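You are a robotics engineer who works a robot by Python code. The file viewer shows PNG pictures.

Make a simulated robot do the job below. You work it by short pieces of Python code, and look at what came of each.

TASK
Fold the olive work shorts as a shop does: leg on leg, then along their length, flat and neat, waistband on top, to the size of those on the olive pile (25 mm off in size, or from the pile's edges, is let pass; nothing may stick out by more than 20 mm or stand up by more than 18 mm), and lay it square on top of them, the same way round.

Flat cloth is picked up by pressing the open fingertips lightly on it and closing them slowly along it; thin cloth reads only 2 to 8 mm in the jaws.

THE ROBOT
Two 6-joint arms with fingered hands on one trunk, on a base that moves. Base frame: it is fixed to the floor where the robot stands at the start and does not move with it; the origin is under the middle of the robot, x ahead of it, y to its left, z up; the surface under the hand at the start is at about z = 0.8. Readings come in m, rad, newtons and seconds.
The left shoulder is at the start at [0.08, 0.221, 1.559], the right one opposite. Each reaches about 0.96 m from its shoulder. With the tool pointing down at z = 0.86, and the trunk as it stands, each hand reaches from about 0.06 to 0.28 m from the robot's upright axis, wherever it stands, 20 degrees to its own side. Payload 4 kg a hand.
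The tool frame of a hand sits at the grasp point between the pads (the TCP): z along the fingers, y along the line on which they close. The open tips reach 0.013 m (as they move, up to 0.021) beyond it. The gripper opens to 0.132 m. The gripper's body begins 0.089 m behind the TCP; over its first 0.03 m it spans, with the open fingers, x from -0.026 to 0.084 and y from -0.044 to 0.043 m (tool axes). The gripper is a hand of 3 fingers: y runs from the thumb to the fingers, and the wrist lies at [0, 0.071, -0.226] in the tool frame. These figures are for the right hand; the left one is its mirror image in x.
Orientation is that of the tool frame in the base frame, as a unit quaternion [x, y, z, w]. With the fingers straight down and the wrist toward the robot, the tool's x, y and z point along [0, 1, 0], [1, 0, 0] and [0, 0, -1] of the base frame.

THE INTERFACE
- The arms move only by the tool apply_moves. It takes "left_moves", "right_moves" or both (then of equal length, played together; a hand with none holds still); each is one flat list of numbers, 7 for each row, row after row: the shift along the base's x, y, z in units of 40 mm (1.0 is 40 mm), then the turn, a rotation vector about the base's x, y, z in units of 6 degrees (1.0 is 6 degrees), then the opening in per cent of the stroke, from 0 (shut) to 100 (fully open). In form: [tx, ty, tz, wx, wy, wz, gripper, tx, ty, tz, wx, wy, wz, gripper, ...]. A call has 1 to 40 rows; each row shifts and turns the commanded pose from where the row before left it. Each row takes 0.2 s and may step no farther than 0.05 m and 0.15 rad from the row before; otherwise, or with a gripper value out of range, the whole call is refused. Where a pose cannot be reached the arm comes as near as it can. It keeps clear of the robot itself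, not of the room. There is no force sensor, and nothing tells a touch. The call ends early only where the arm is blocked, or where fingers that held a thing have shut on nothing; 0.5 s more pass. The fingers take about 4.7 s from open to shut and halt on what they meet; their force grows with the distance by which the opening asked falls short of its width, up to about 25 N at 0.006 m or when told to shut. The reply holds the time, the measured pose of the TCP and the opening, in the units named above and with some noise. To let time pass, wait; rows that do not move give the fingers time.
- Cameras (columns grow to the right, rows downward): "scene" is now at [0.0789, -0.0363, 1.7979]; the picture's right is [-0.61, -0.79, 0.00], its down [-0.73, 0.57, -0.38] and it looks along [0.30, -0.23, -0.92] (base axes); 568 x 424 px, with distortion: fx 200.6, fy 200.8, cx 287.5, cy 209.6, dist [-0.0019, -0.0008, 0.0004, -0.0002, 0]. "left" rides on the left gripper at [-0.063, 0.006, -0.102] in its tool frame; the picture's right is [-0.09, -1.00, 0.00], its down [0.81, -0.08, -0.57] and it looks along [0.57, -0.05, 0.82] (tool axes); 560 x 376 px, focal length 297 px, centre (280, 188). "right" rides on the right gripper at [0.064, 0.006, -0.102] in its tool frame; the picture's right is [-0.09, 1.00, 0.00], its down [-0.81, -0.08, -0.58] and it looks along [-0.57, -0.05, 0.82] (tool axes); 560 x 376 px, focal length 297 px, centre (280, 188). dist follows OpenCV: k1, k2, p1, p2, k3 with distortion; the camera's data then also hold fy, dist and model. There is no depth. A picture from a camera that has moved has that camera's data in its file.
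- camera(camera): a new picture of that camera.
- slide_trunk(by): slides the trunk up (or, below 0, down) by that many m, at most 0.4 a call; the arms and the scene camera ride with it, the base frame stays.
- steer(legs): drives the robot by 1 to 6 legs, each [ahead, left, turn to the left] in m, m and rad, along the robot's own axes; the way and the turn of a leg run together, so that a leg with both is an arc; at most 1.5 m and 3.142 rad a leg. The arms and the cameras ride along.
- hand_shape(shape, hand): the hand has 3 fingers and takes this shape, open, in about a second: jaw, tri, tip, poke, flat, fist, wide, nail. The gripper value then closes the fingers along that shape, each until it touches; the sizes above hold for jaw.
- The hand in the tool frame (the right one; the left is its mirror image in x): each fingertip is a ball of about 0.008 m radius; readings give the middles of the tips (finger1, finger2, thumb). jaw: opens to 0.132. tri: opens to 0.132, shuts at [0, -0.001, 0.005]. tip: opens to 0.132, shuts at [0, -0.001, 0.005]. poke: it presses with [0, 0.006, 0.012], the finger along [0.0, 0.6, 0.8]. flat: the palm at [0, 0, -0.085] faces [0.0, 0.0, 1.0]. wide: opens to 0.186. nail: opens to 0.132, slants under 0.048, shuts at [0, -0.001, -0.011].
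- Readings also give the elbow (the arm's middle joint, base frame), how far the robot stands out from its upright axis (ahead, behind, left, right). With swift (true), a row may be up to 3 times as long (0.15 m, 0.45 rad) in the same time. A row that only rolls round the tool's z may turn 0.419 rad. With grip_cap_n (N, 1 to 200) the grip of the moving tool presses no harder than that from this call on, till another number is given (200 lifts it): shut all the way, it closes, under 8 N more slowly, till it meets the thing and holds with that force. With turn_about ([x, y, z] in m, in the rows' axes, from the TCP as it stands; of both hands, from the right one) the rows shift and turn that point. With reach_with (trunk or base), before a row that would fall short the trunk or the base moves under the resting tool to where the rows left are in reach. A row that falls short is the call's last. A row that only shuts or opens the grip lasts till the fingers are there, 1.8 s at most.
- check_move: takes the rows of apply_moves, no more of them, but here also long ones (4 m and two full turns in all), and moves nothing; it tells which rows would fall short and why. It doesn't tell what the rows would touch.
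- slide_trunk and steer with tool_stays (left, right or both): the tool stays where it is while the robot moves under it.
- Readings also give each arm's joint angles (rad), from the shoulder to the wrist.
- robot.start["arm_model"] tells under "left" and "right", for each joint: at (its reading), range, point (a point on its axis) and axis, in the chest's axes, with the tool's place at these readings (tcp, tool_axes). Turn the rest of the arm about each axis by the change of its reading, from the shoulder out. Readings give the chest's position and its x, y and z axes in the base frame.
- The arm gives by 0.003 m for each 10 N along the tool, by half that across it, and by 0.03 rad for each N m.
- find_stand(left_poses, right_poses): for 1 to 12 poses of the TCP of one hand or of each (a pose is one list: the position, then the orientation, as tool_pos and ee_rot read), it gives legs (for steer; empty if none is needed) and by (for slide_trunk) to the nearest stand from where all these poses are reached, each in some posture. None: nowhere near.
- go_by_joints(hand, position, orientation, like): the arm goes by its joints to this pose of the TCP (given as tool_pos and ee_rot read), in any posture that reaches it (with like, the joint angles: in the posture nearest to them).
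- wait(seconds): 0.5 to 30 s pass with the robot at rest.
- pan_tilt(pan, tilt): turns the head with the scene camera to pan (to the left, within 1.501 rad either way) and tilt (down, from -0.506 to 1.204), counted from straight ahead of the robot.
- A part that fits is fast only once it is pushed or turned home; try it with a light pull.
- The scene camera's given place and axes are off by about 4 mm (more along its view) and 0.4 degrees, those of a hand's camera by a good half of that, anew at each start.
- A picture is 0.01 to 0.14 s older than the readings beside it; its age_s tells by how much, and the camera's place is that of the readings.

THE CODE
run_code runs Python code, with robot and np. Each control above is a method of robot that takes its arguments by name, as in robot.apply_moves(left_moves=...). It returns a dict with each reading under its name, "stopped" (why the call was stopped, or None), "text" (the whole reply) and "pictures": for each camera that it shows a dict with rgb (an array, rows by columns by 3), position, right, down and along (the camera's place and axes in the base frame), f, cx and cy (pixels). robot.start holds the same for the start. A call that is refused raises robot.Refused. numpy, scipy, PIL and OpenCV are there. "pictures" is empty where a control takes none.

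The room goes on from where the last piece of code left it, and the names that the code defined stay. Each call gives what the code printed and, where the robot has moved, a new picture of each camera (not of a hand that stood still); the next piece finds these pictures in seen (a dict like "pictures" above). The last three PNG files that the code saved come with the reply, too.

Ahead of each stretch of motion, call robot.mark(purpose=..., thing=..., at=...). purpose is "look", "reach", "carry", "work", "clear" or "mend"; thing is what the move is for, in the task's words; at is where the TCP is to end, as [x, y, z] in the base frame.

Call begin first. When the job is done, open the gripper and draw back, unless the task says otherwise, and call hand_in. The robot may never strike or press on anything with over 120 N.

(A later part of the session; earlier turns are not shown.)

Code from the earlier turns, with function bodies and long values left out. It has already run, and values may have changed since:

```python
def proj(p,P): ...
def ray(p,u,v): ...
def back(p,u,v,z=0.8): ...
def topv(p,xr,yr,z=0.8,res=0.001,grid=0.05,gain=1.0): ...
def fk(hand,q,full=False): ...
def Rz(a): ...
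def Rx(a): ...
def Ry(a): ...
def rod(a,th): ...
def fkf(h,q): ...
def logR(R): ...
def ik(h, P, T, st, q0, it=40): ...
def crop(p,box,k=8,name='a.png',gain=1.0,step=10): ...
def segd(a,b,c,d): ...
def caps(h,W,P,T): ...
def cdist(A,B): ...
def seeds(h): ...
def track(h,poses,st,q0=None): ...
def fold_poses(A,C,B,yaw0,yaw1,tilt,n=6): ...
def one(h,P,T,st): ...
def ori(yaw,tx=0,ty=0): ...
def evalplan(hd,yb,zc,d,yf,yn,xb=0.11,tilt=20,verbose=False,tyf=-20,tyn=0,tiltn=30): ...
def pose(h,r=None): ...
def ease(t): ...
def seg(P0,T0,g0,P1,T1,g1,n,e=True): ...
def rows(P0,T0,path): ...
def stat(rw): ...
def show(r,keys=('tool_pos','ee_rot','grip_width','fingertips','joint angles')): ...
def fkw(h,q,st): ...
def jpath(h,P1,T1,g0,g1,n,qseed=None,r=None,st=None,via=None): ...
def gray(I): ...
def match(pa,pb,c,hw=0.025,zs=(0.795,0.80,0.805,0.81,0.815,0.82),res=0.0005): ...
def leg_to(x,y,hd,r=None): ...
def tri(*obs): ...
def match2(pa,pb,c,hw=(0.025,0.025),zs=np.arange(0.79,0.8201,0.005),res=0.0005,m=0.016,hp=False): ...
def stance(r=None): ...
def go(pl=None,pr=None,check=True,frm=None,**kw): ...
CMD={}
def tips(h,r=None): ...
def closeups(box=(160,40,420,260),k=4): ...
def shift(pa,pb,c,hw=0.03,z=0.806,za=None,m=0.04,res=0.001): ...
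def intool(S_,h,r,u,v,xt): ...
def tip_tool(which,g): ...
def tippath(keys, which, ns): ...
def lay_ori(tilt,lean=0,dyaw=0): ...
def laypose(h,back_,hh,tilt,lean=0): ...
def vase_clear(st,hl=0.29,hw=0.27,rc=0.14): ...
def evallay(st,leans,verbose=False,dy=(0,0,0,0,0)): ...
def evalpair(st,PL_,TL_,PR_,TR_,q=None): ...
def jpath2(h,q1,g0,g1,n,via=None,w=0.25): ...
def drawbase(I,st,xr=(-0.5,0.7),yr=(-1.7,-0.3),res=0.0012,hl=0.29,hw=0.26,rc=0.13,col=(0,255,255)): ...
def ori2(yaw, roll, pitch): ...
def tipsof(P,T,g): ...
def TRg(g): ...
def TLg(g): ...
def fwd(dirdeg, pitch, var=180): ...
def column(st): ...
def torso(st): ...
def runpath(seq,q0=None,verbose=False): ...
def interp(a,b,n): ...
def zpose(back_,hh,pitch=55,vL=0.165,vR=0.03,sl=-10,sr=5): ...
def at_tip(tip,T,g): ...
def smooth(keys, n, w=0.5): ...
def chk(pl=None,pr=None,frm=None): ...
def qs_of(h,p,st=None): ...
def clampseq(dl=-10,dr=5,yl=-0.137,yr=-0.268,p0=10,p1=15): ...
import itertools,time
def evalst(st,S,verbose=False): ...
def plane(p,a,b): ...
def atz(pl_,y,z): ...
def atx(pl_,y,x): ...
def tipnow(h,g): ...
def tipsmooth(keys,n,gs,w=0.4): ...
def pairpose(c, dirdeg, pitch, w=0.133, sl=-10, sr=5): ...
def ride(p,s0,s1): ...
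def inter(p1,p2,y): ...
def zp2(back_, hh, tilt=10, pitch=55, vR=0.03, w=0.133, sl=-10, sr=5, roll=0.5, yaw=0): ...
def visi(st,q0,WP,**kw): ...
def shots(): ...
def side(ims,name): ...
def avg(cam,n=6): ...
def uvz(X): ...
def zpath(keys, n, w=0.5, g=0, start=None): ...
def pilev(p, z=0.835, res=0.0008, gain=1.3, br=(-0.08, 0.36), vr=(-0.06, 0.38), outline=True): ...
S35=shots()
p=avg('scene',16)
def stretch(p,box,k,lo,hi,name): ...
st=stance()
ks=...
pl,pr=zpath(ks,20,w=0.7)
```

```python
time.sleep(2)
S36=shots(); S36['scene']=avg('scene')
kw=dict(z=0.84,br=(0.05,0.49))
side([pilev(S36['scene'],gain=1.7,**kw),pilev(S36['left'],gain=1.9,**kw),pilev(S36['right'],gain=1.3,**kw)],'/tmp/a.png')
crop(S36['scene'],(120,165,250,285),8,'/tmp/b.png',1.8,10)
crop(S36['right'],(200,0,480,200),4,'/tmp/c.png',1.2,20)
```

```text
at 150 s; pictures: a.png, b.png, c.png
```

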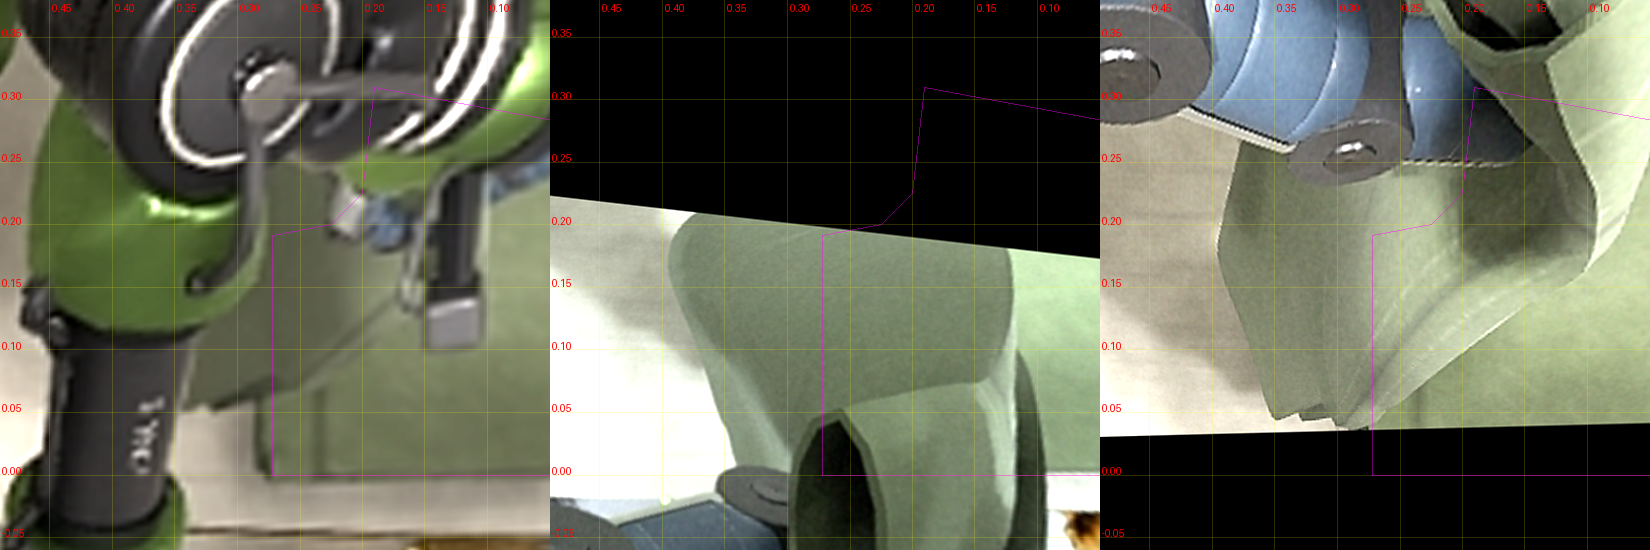

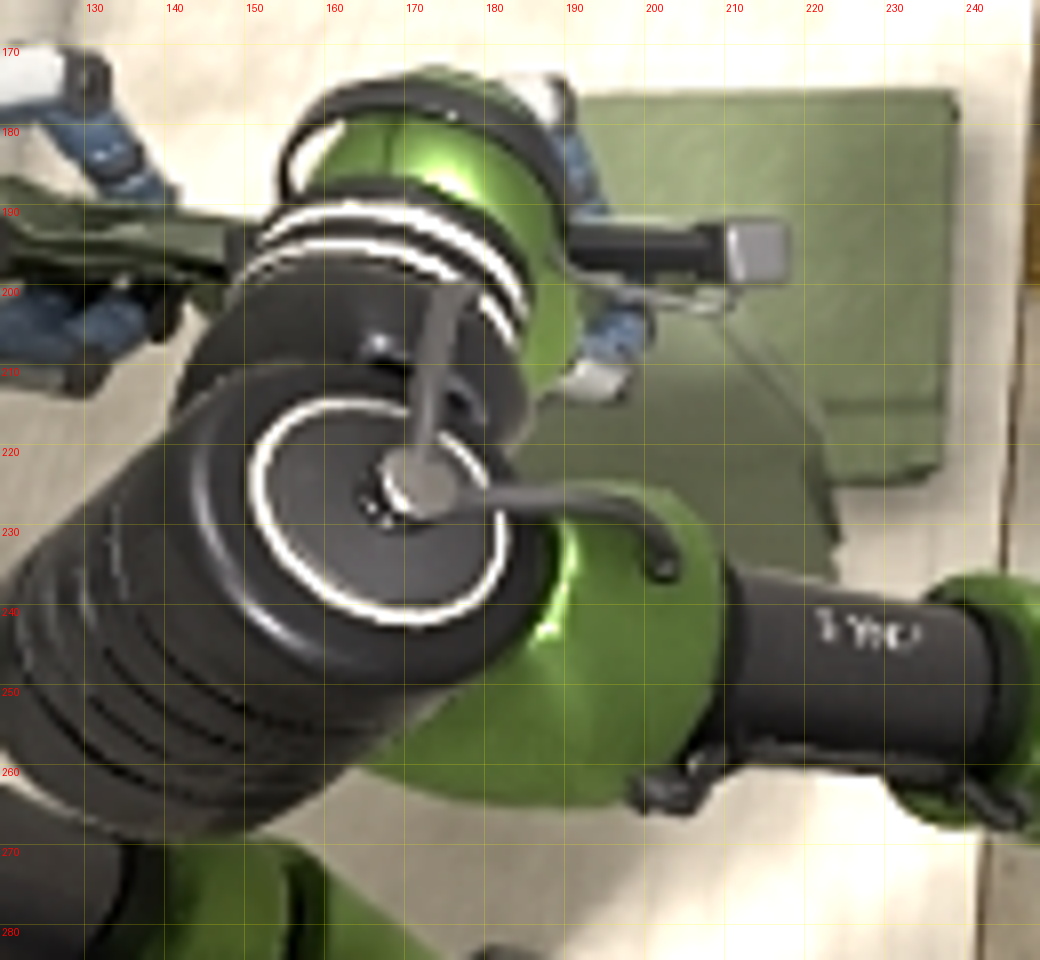

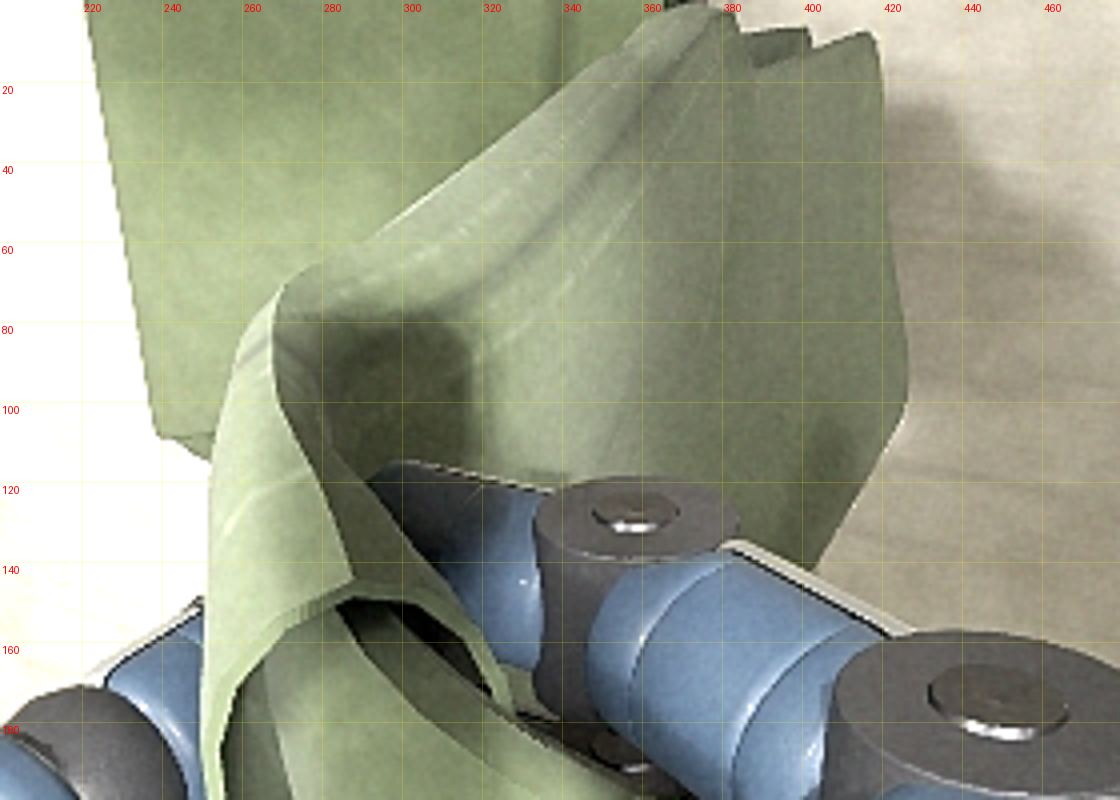

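```python
ks=[dict(back_=0.352,hh=0.452,vR=0.06,tilt=1,pitch=64)]
pl,pr=zpath(ks,8,w=0.8)
print(runpath([(st,a[:2],b[:2]) for a,b in zip(pl,pr)]))
robot.mark(purpose='mend',thing='olive work shorts: let the flared side hang open',at=[float(x) for x in pr[-1][0]])
r=go(pl,pr,frm=dict(CMD))
time.sleep(3.5)
S37=shots(); S37['scene']=avg('scene')
kw=dict(z=0.83,br=(0.05,0.49))
side([pilev(S37['scene'],gain=1.7,**kw),pilev(S37['left'],gain=1.9,**kw),pilev(S37['right'],gain=1.3,**kw)],'/tmp/a.png')
```

```text
({'mL': 0.05, 'mR': 0.11, 'el': 2.08, 'aa': 0.04, 'tor': 0.03, 'sing': 1.7}, {'left': array([ 0.18286472,  0.2824079 ,  0.        ,  2.38110425,  0.86756392,
       -1.69989715,  2.73843683]), 'right': array([-1.01788428,  0.44260707,  0.        ,  2.08139813, -1.30219203,
       -1.89808473, -2.47466609])})
left (8, np.float64(0.0098), np.float64(0.016))
right (8, np.float64(0.0083), np.float64(0.016))
stopped None clock 152.4 base [0.0438, -0.311, -0.874] chest [0.0573, -0.3126, 1.5207]
left [0.5147, -0.6029, 1.2851] [0.05, 0.973, -0.224, -0.008] 0.0043 [[-0.012, 0.0102, 0.0047], [0.0128, 0.0091, 0.0051], [-0.0013, -0.0078, 0.0032]] [0.18, 0.286, 0.0, 2.395, 0.866, -1.71, 2.744]
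right [0.3827, -0.6145, 1.2817] [-0.075, 0.971, -0.225, 0.023] 0.0077 [[0.012, 0.0096, 0.0052], [-0.0125, 0.0095, 0.004], [0.0003, -0.0081, 0.0013]] [-1.019, 0.44, 0.0, 2.091, -1.309, -1.899, -2.47]
at 154 s; pictures: scene, right, left, a.png
```

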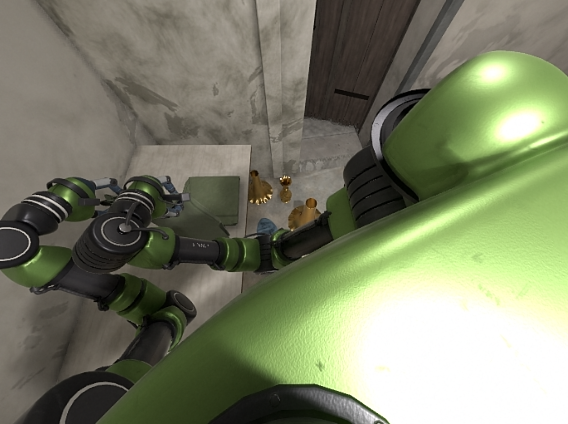

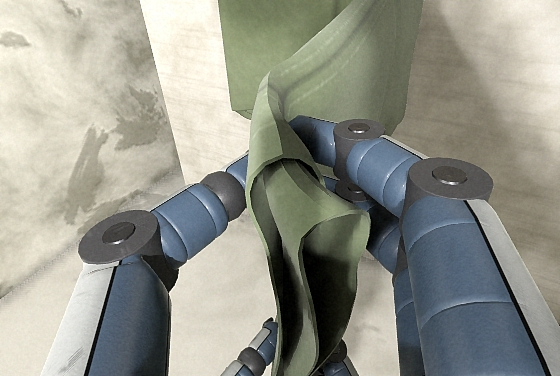

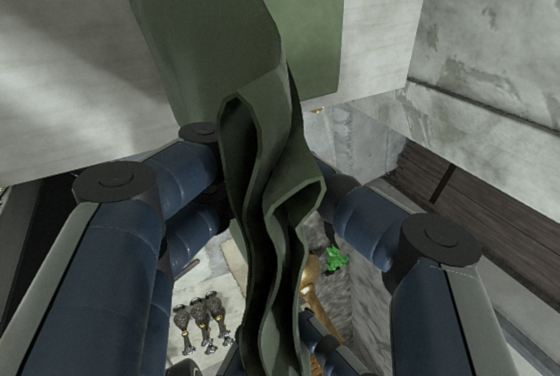

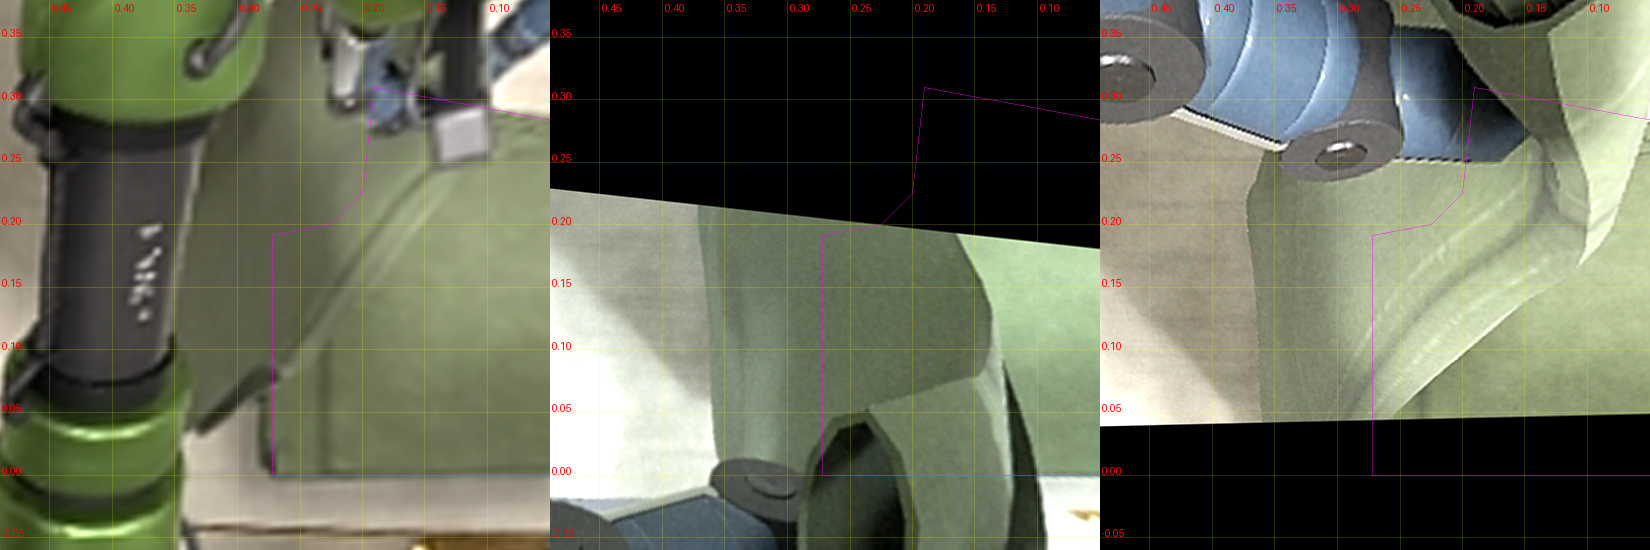

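```python
ks=[dict(back_=0.30,hh=0.436,vR=0.06,tilt=1,pitch=63),dict(back_=0.25,hh=0.42,vR=0.058,tilt=1.5,pitch=61),dict(back_=0.195,hh=0.405,vR=0.052,tilt=3,pitch=59),dict(back_=0.135,hh=0.395,vR=0.042,tilt=5,pitch=57)]
pl,pr=zpath(ks,14,w=0.5)
print(runpath([(st,a[:2],b[:2]) for a,b in zip(pl,pr)]))
robot.mark(purpose='work',thing='olive work shorts: lay the legs on the olive pile',at=[float(x) for x in pr[-1][0]])
r=go(pl,pr,frm=dict(CMD))
time.sleep(1.5)
S38=shots(); S38['scene']=avg('scene')
side([pilev(S38['scene'],gain=1.7),pilev(S38['left'],gain=1.9),pilev(S38['right'],gain=1.3)],'/tmp/a.png')
crop(S38['scene'],(145,145,255,245),9,'/tmp/b.png',1.8,10)
```

```text
({'mL': 0.2, 'mR': 0.13, 'el': 1.83, 'aa': 0.04, 'tor': 0.04, 'sing': 1.17}, {'left': array([-0.14900575,  0.44101488,  0.        ,  1.83037874,  0.66365425,
       -1.16725537,  2.58118486]), 'right': array([-0.54938552,  0.31376342,  0.        ,  1.98824826, -1.01559865,
       -1.42351204, -2.37446386])})
left (14, np.float64(0.0199), np.float64(0.013))
right (14, np.float64(0.0202), np.float64(0.013))
stopped None clock 157.7 base [0.0438, -0.311, -0.874] chest [0.0568, -0.3132, 1.5208]
left [0.512, -0.8204, 1.2382] [0.056, 0.958, -0.28, 0.007] 0.0043 [[-0.012, 0.0102, 0.0047], [0.0128, 0.0091, 0.0051], [-0.0013, -0.0078, 0.0032]] [-0.152, 0.442, 0.0, 1.848, 0.654, -1.183, 2.583]
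right [0.3804, -0.8318, 1.225] [-0.072, 0.956, -0.283, 0.042] 0.0077 [[0.012, 0.0096, 0.0052], [-0.0125, 0.0095, 0.004], [0.0003, -0.0081, 0.0013]] [-0.55, 0.312, 0.0, 1.998, -1.016, -1.426, -2.375]
at 158 s; pictures: scene, right, left, a.png, b.png
```

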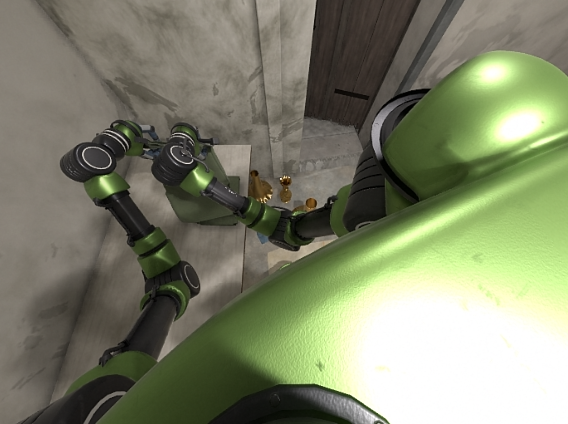

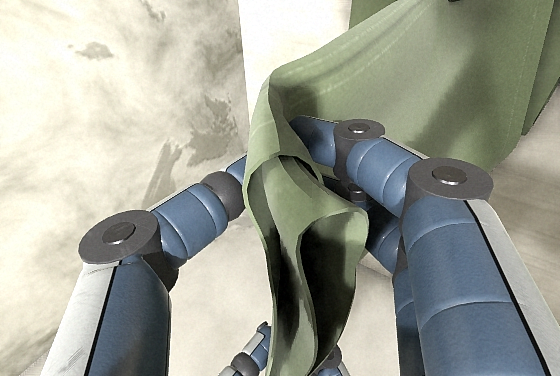

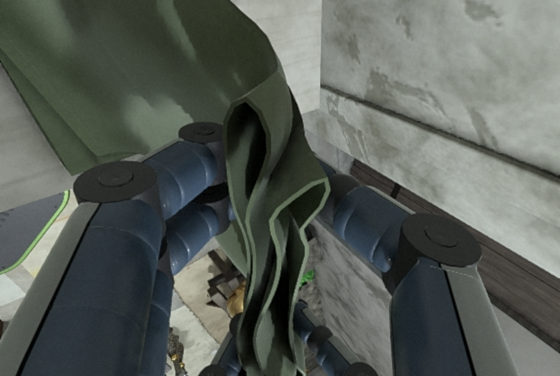

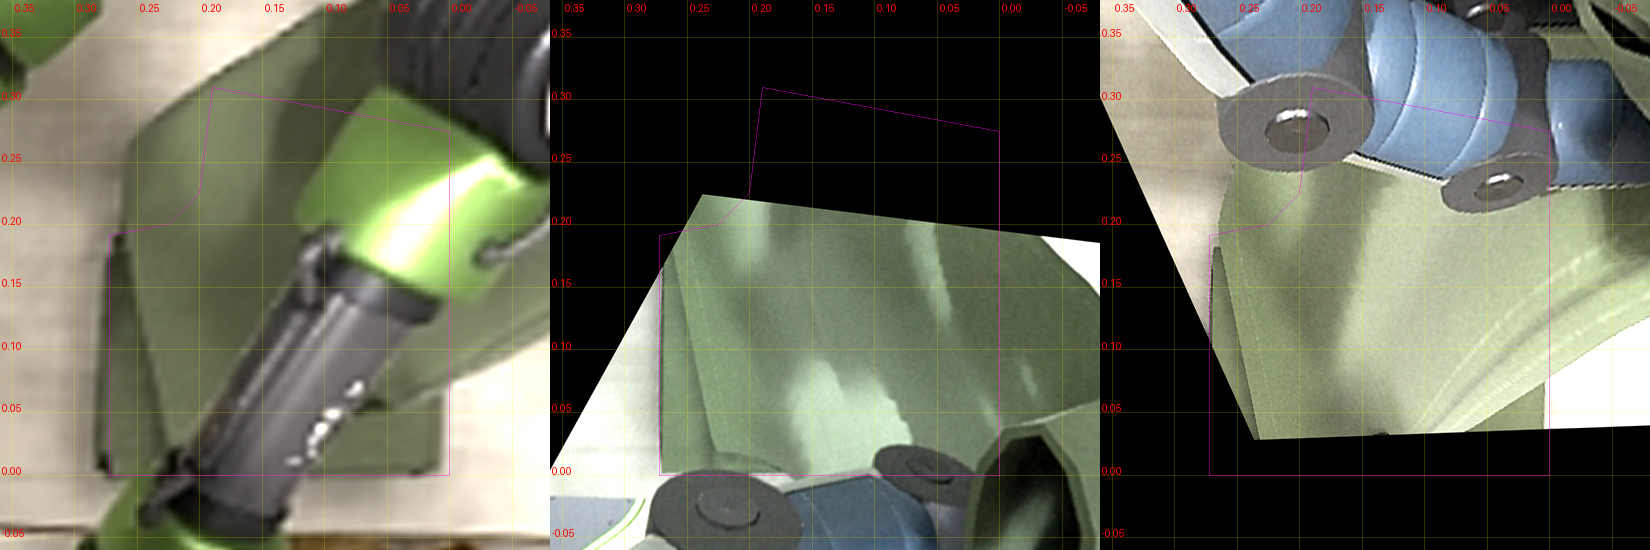

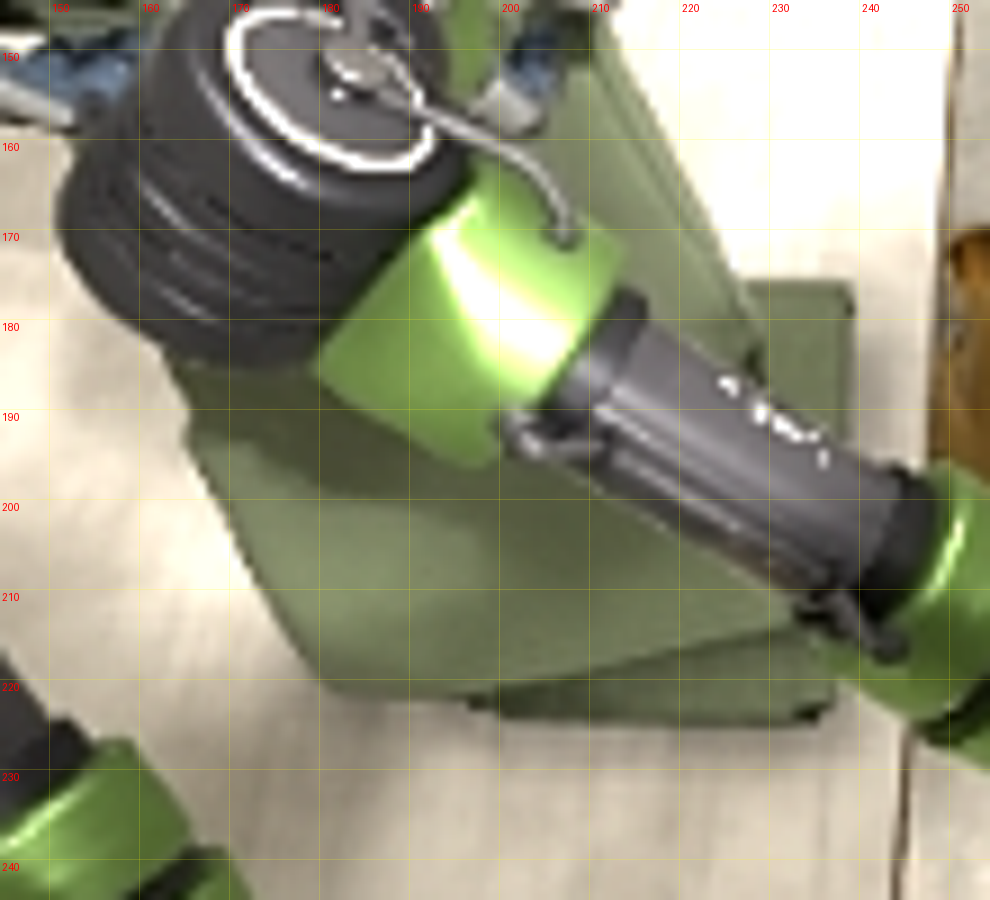

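```python
ks=[dict(back_=0.118,hh=0.389,vR=0.028,tilt=9.5,pitch=56),dict(back_=0.095,hh=0.385,vR=0.018,tilt=12,pitch=55)]
pl,pr=zpath(ks,7,w=0.6)
robot.mark(purpose='work',thing='olive work shorts: square the legs on the olive pile',at=[float(x) for x in pr[-1][0]])
r=go(pl,pr,frm=dict(CMD))
time.sleep(1.5)
S39=shots(); S39['scene']=avg('scene')
side([pilev(S39['scene'],gain=1.7),pilev(S39['left'],gain=1.9),pilev(S39['right'],gain=1.3)],'/tmp/a.png')
crop(S39['scene'],(145,135,255,235),9,'/tmp/b.png',1.8,10)
```

```text
left (7, np.float64(0.0089), np.float64(0.015))
right (7, np.float64(0.0086), np.float64(0.018))
stopped None clock 160.1 base [0.0438, -0.311, -0.874] chest [0.0565, -0.3137, 1.5208]
left [0.4887, -0.863, 1.2431] [0.063, 0.954, -0.291, 0.033] 0.0043 [[-0.012, 0.0102, 0.0047], [0.0128, 0.0091, 0.0051], [-0.0013, -0.0078, 0.0032]] [-0.244, 0.483, 0.0, 1.778, 0.572, -1.089, 2.58]
right [0.3598, -0.874, 1.2151] [-0.063, 0.949, -0.299, 0.072] 0.0077 [[0.012, 0.0096, 0.0052], [-0.0125, 0.0095, 0.004], [0.0003, -0.0081, 0.0013]] [-0.442, 0.253, 0.0, 2.023, -0.956, -1.299, -2.332]
at 161 s; pictures: scene, right, left, a.png, b.png
```

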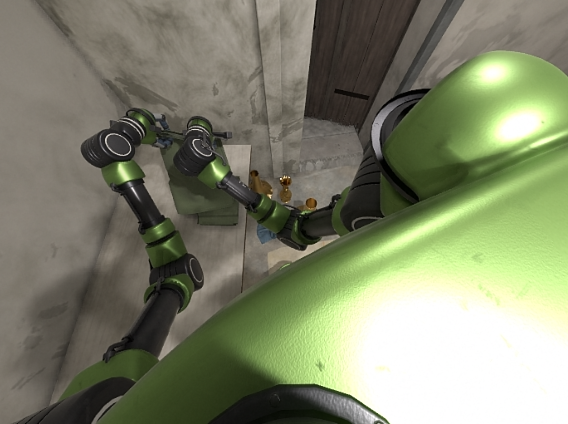

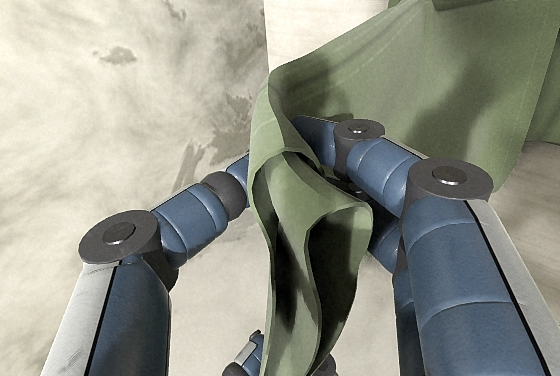

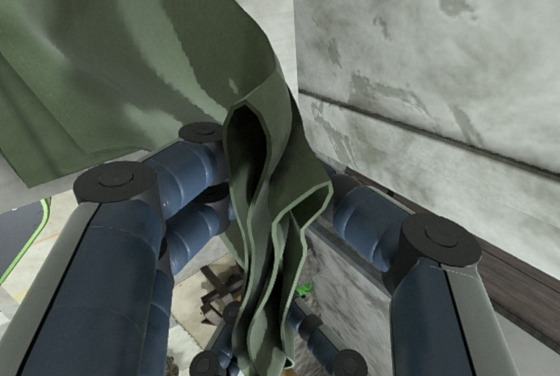

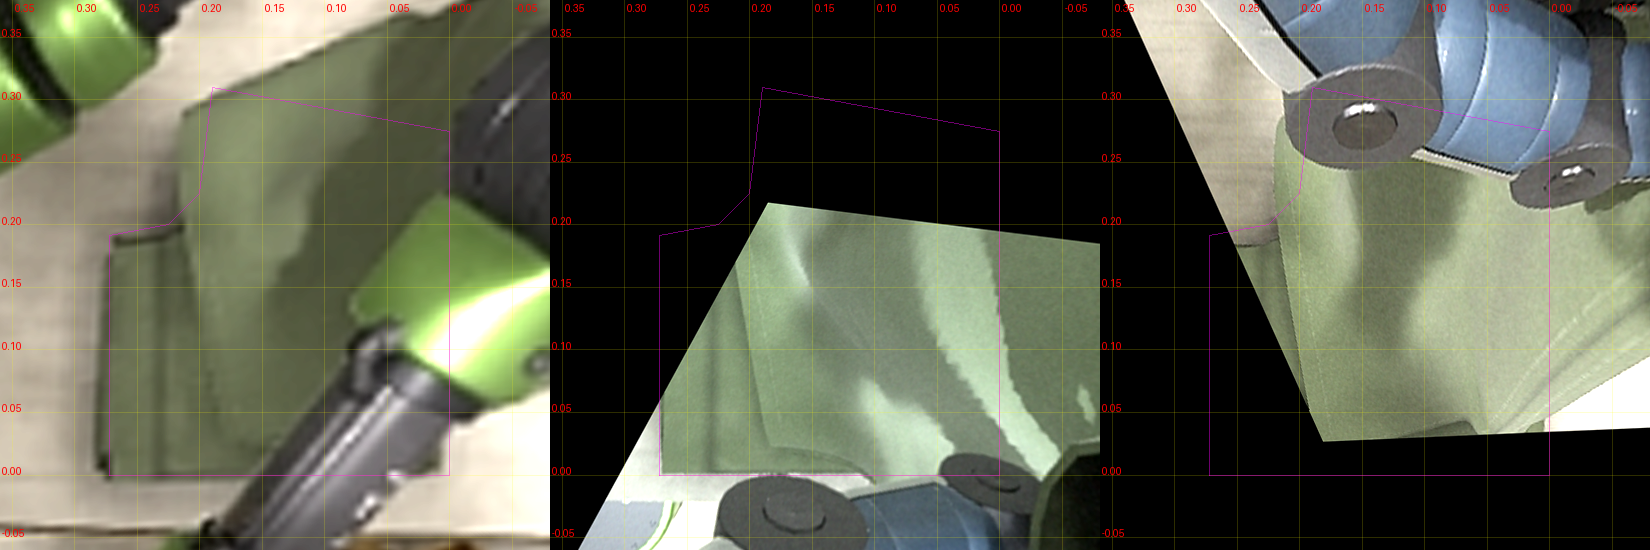

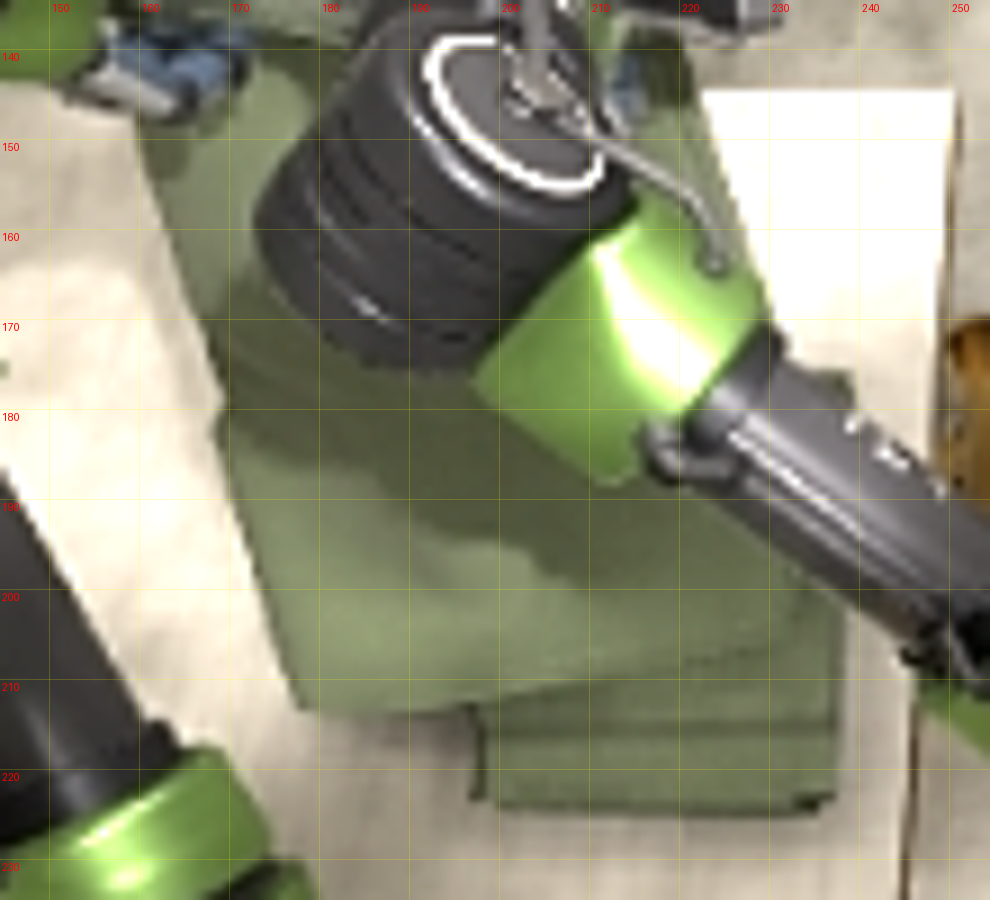

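```python
ks=[dict(back_=0.066,hh=0.349,vR=-0.004,tilt=13.5,pitch=55),dict(back_=0.042,hh=0.319,vR=-0.04,tilt=15,pitch=55)]
pl,pr=zpath(ks,9,w=0.6)
print(runpath([(st,a[:2],b[:2]) for a,b in zip(pl,pr)]))
robot.mark(purpose='work',thing='olive work shorts: lay the legs square on the olive pile',at=[float(x) for x in pr[-1][0]])
r=go(pl,pr,frm=dict(CMD))
time.sleep(1.5)
S40=shots(); S40['scene']=avg('scene')
side([pilev(S40['scene'],gain=1.7,z=0.845),pilev(S40['left'],gain=1.9,z=0.845),pilev(S40['right'],gain=1.3,z=0.845)],'/tmp/a.png')
crop(S40['scene'],(155,125,265,235),9,'/tmp/b.png',1.8,10)
```

```text
({'mL': 0.43, 'mR': 0.55, 'el': 1.57, 'aa': 0.05, 'tor': 0.09, 'sing': 0.85}, {'left': array([-0.39128743,  0.48525231,  0.        ,  1.56676575,  0.4840431 ,
       -0.84522339,  2.56415814]), 'right': array([-0.24844365,  0.11615221,  0.        ,  1.97841583, -0.86052758,
       -1.05898651, -2.26286948])})
left (9, np.float64(0.0142), np.float64(0.005))
right (9, np.float64(0.0146), np.float64(0.005))
stopped None clock 162.9 base [0.0438, -0.311, -0.874] chest [0.0558, -0.3138, 1.5208]
left [0.4332, -0.9204, 1.1843] [0.068, 0.953, -0.29, 0.046] 0.0043 [[-0.012, 0.0102, 0.0047], [0.0128, 0.0091, 0.0051], [-0.0013, -0.0078, 0.0032]] [-0.393, 0.483, 0.0, 1.581, 0.475, -0.857, 2.567]
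right [0.3061, -0.9307, 1.1485] [-0.059, 0.949, -0.298, 0.085] 0.0077 [[0.012, 0.0096, 0.0052], [-0.0125, 0.0095, 0.004], [0.0003, -0.0081, 0.0013]] [-0.25, 0.115, 0.0, 1.983, -0.859, -1.059, -2.262]
at 163 s; pictures: scene, right, left, a.png, b.png
```

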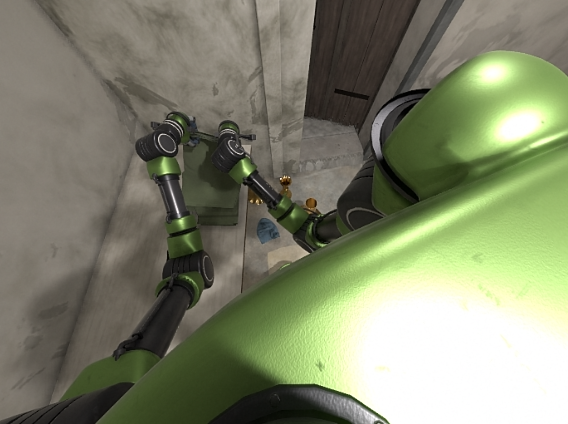

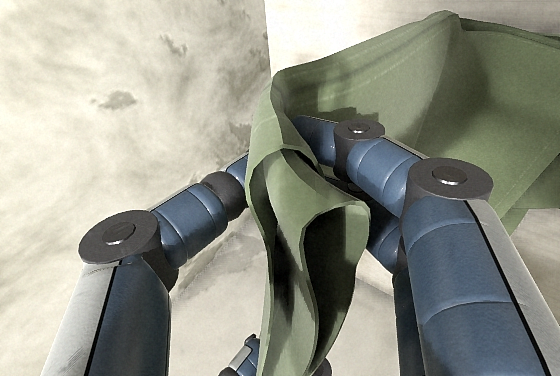

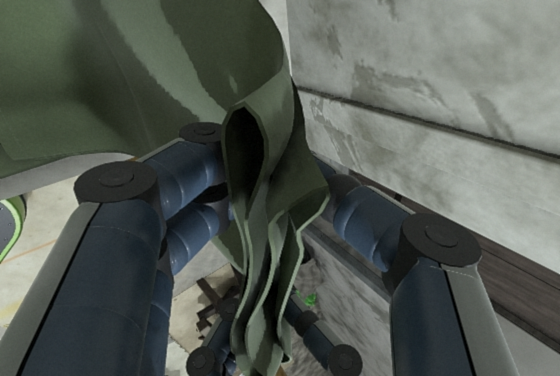

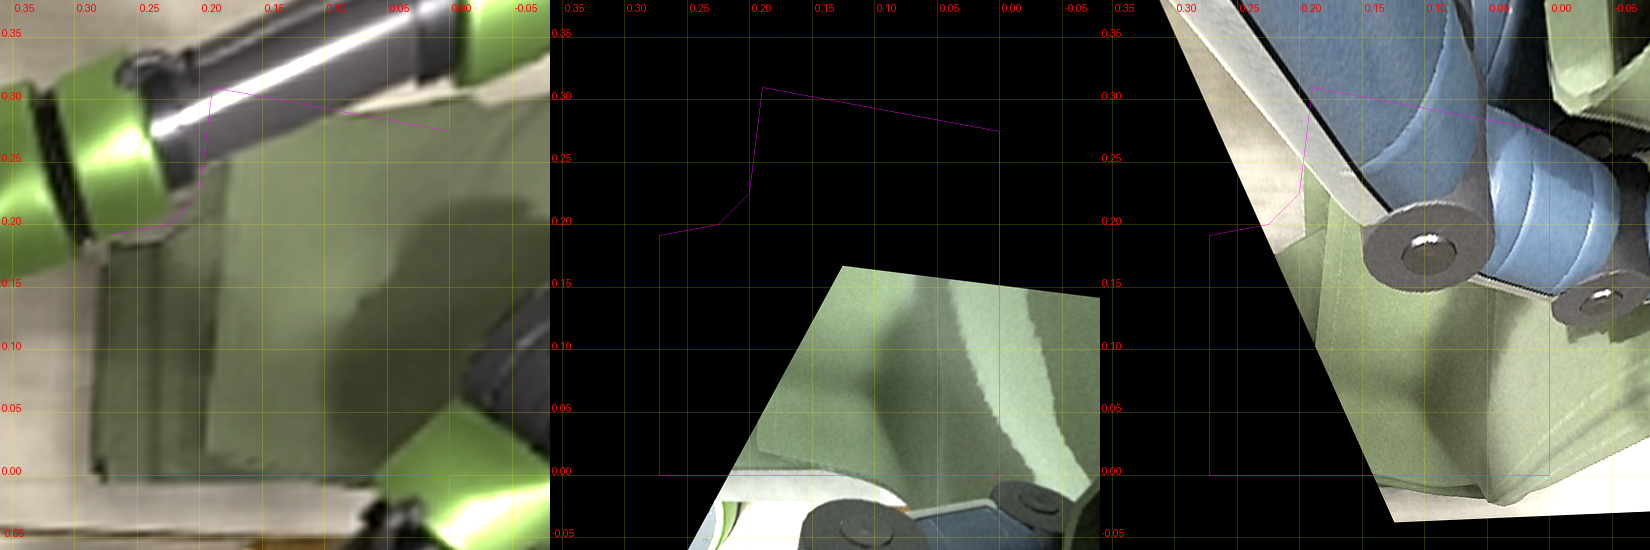

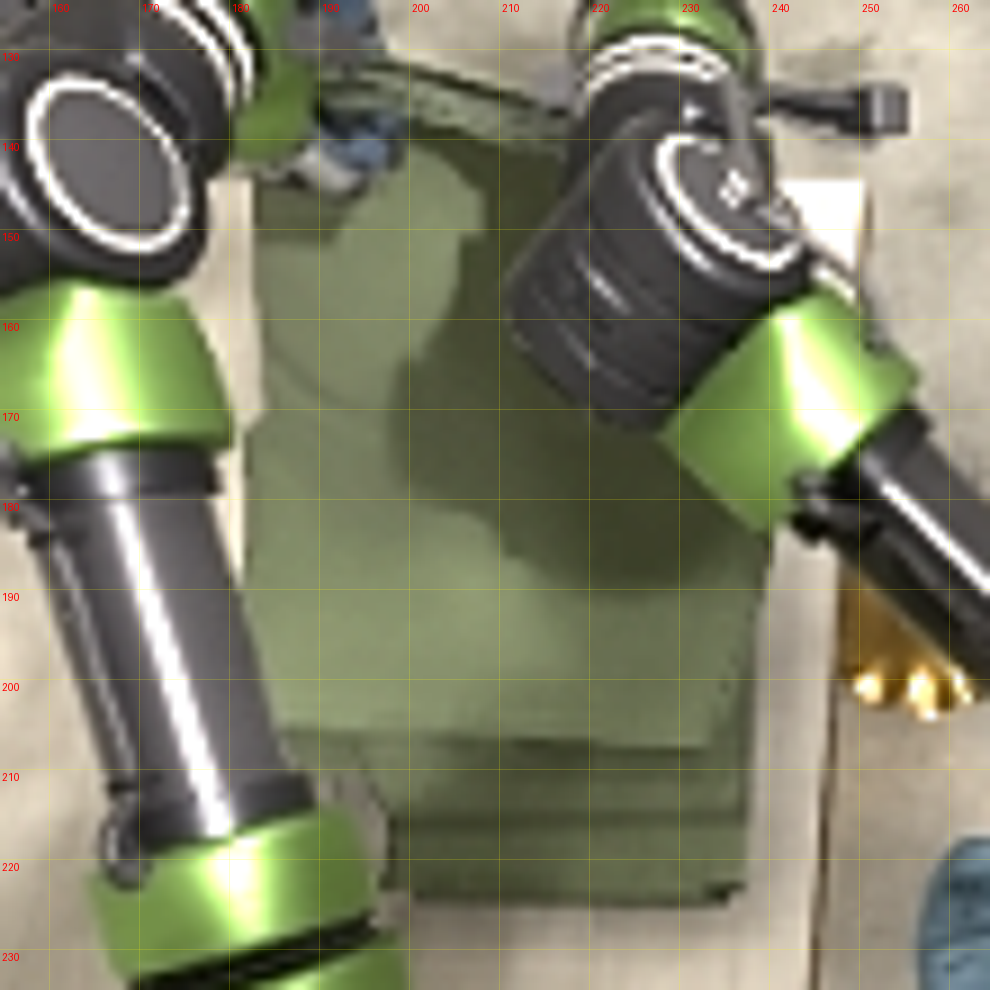

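```python
ks=[dict(back_=0.022,hh=0.287,vR=-0.003,tilt=12,pitch=55)]
pl,pr=zpath(ks,7,w=0.6)
robot.mark(purpose='work',thing='olive work shorts: lay the legs square on the olive pile',at=[float(x) for x in pr[-1][0]])
r=go(pl,pr,frm=dict(CMD))
time.sleep(1.5)
S41=shots(); S41['scene']=avg('scene')
side([pilev(S41['scene'],gain=1.7,z=0.845),pilev(S41['left'],gain=1.9,z=0.845),pilev(S41['right'],gain=1.3,z=0.845)],'/tmp/a.png')
crop(S41['scene'],(155,125,265,235),9,'/tmp/b.png',1.8,10)
```

```text
left (7, np.float64(0.0111), np.float64(0.005))
right (7, np.float64(0.0098), np.float64(0.008))
stopped None clock 165.5 base [0.0438, -0.311, -0.874] chest [0.0561, -0.3137, 1.5208]
left [0.4731, -0.9368, 1.1455] [0.064, 0.954, -0.292, 0.036] 0.0043 [[-0.012, 0.0102, 0.0047], [0.0128, 0.0091, 0.0051], [-0.0013, -0.0078, 0.0032]] [-0.328, 0.531, 0.0, 1.386, 0.634, -0.764, 2.403]
right [0.3445, -0.9481, 1.1171] [-0.063, 0.948, -0.302, 0.075] 0.0077 [[0.012, 0.0096, 0.0052], [-0.0125, 0.0095, 0.004], [0.0003, -0.0081, 0.0013]] [-0.276, 0.194, 0.0, 1.782, -0.944, -1.002, -2.15]
at 166 s; pictures: scene, right, left, a.png, b.png
```

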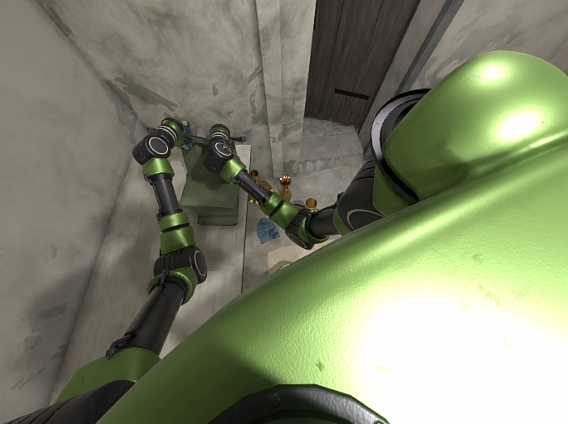

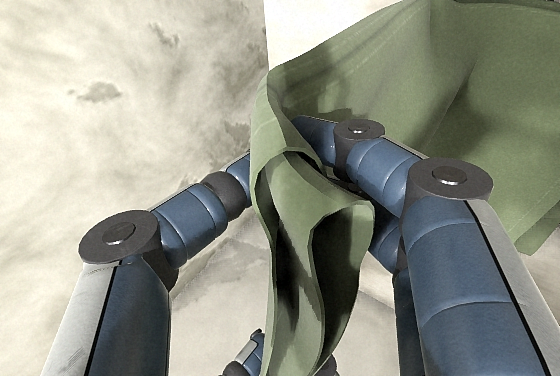

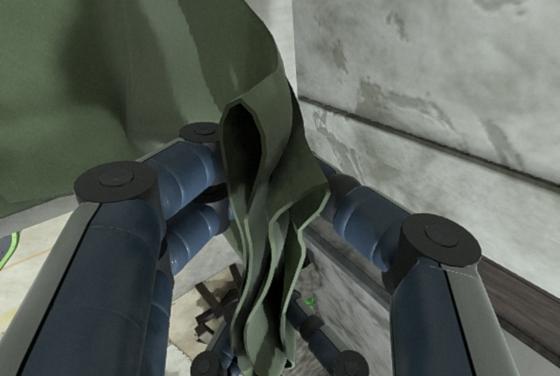

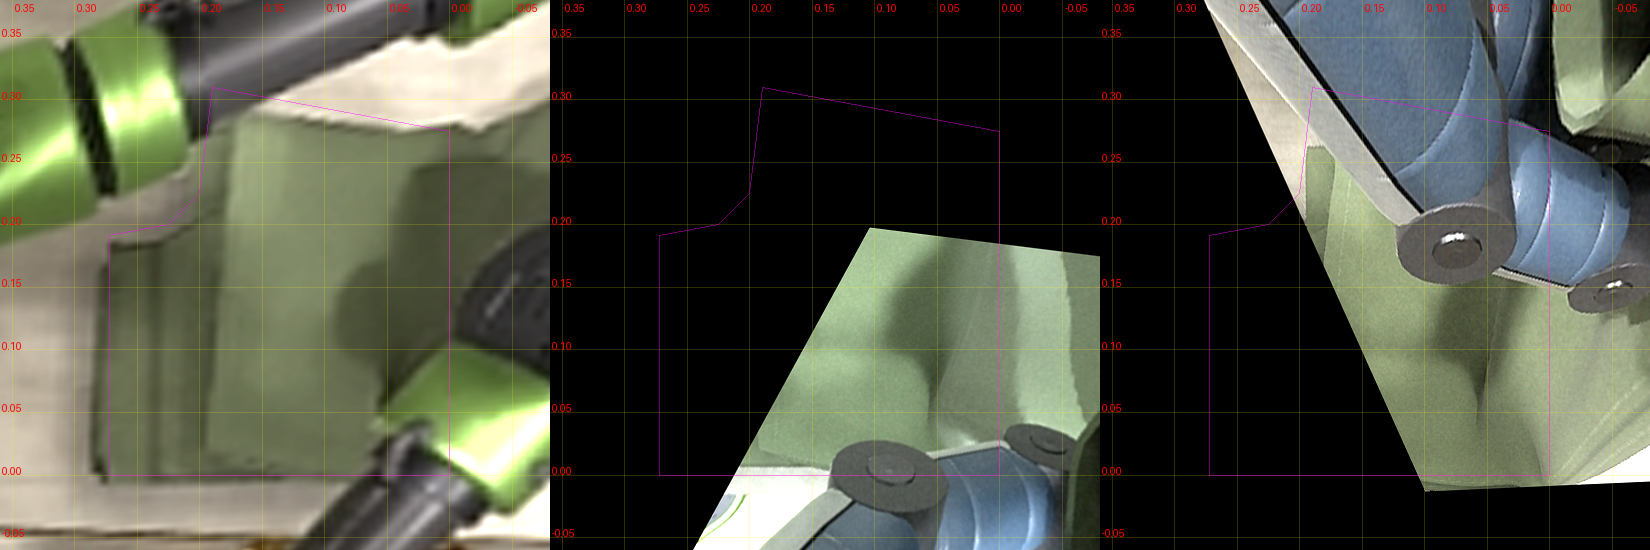

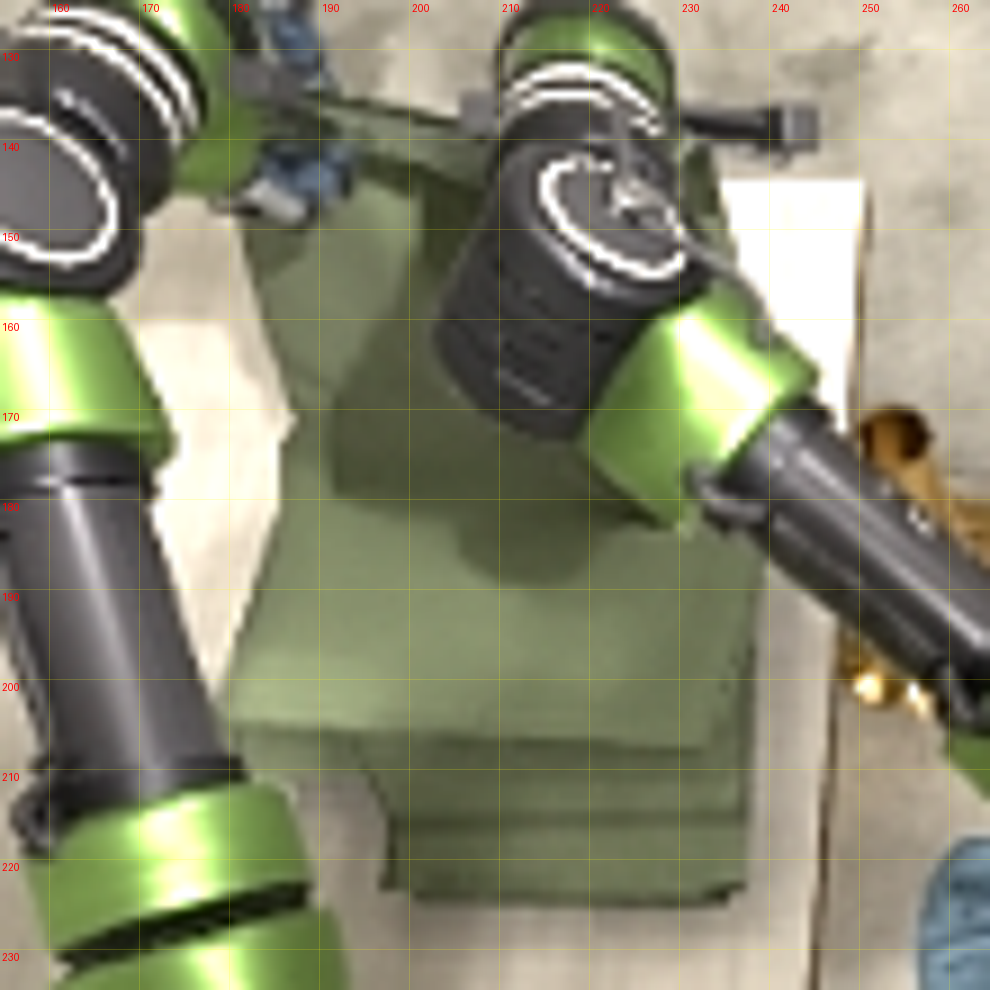

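```python
ks=[dict(back_=0.012,hh=0.294,vR=0.072,tilt=-2,pitch=55)]
pl,pr=zpath(ks,8,w=0.7)
print(runpath([(st,a[:2],b[:2]) for a,b in zip(pl,pr)]))
robot.mark(purpose='work',thing='olive work shorts: square the legs on the olive pile',at=[float(x) for x in pr[-1][0]])
r=go(pl,pr,frm=dict(CMD))
time.sleep(1.5)
S42=shots(); S42['scene']=avg('scene')
side([pilev(S42['scene'],gain=1.7,z=0.845),pilev(S42['left'],gain=1.9,z=0.845),pilev(S42['right'],gain=1.3,z=0.845)],'/tmp/a.png')
crop(S42['scene'],(145,125,255,235),9,'/tmp/b.png',1.8,10)
```

```text
({'mL': 0.61, 'mR': 0.8, 'el': 1.07, 'aa': 0.05, 'tor': 0.1, 'sing': 0.75}, {'left': array([-0.17863397,  0.66037423,  0.        ,  1.06671409,  0.983319  ,
       -0.74584493,  2.14289555]), 'right': array([-0.36902085,  0.41464295,  0.        ,  1.49112869, -1.04500846,
       -1.07760912, -2.15078789])})
left (8, np.float64(0.0141), np.float64(0.021))
right (8, np.float64(0.0128), np.float64(0.02))
stopped None clock 167.7 base [0.0438, -0.311, -0.874] chest [0.0574, -0.3139, 1.5207]
left [0.5516, -0.9415, 1.1206] [0.047, 0.952, -0.301, -0.026] 0.0043 [[-0.012, 0.0102, 0.0047], [0.0128, 0.0091, 0.0051], [-0.0013, -0.0078, 0.0032]] [-0.178, 0.654, 0.0, 1.094, 0.967, -0.761, 2.161]
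right [0.4203, -0.9526, 1.1241] [-0.079, 0.95, -0.3, 0.017] 0.0077 [[0.012, 0.0096, 0.0052], [-0.0125, 0.0095, 0.004], [0.0003, -0.0081, 0.0013]] [-0.37, 0.412, 0.0, 1.503, -1.044, -1.079, -2.147]
at 168 s; pictures: scene, right, left, a.png, b.png
```

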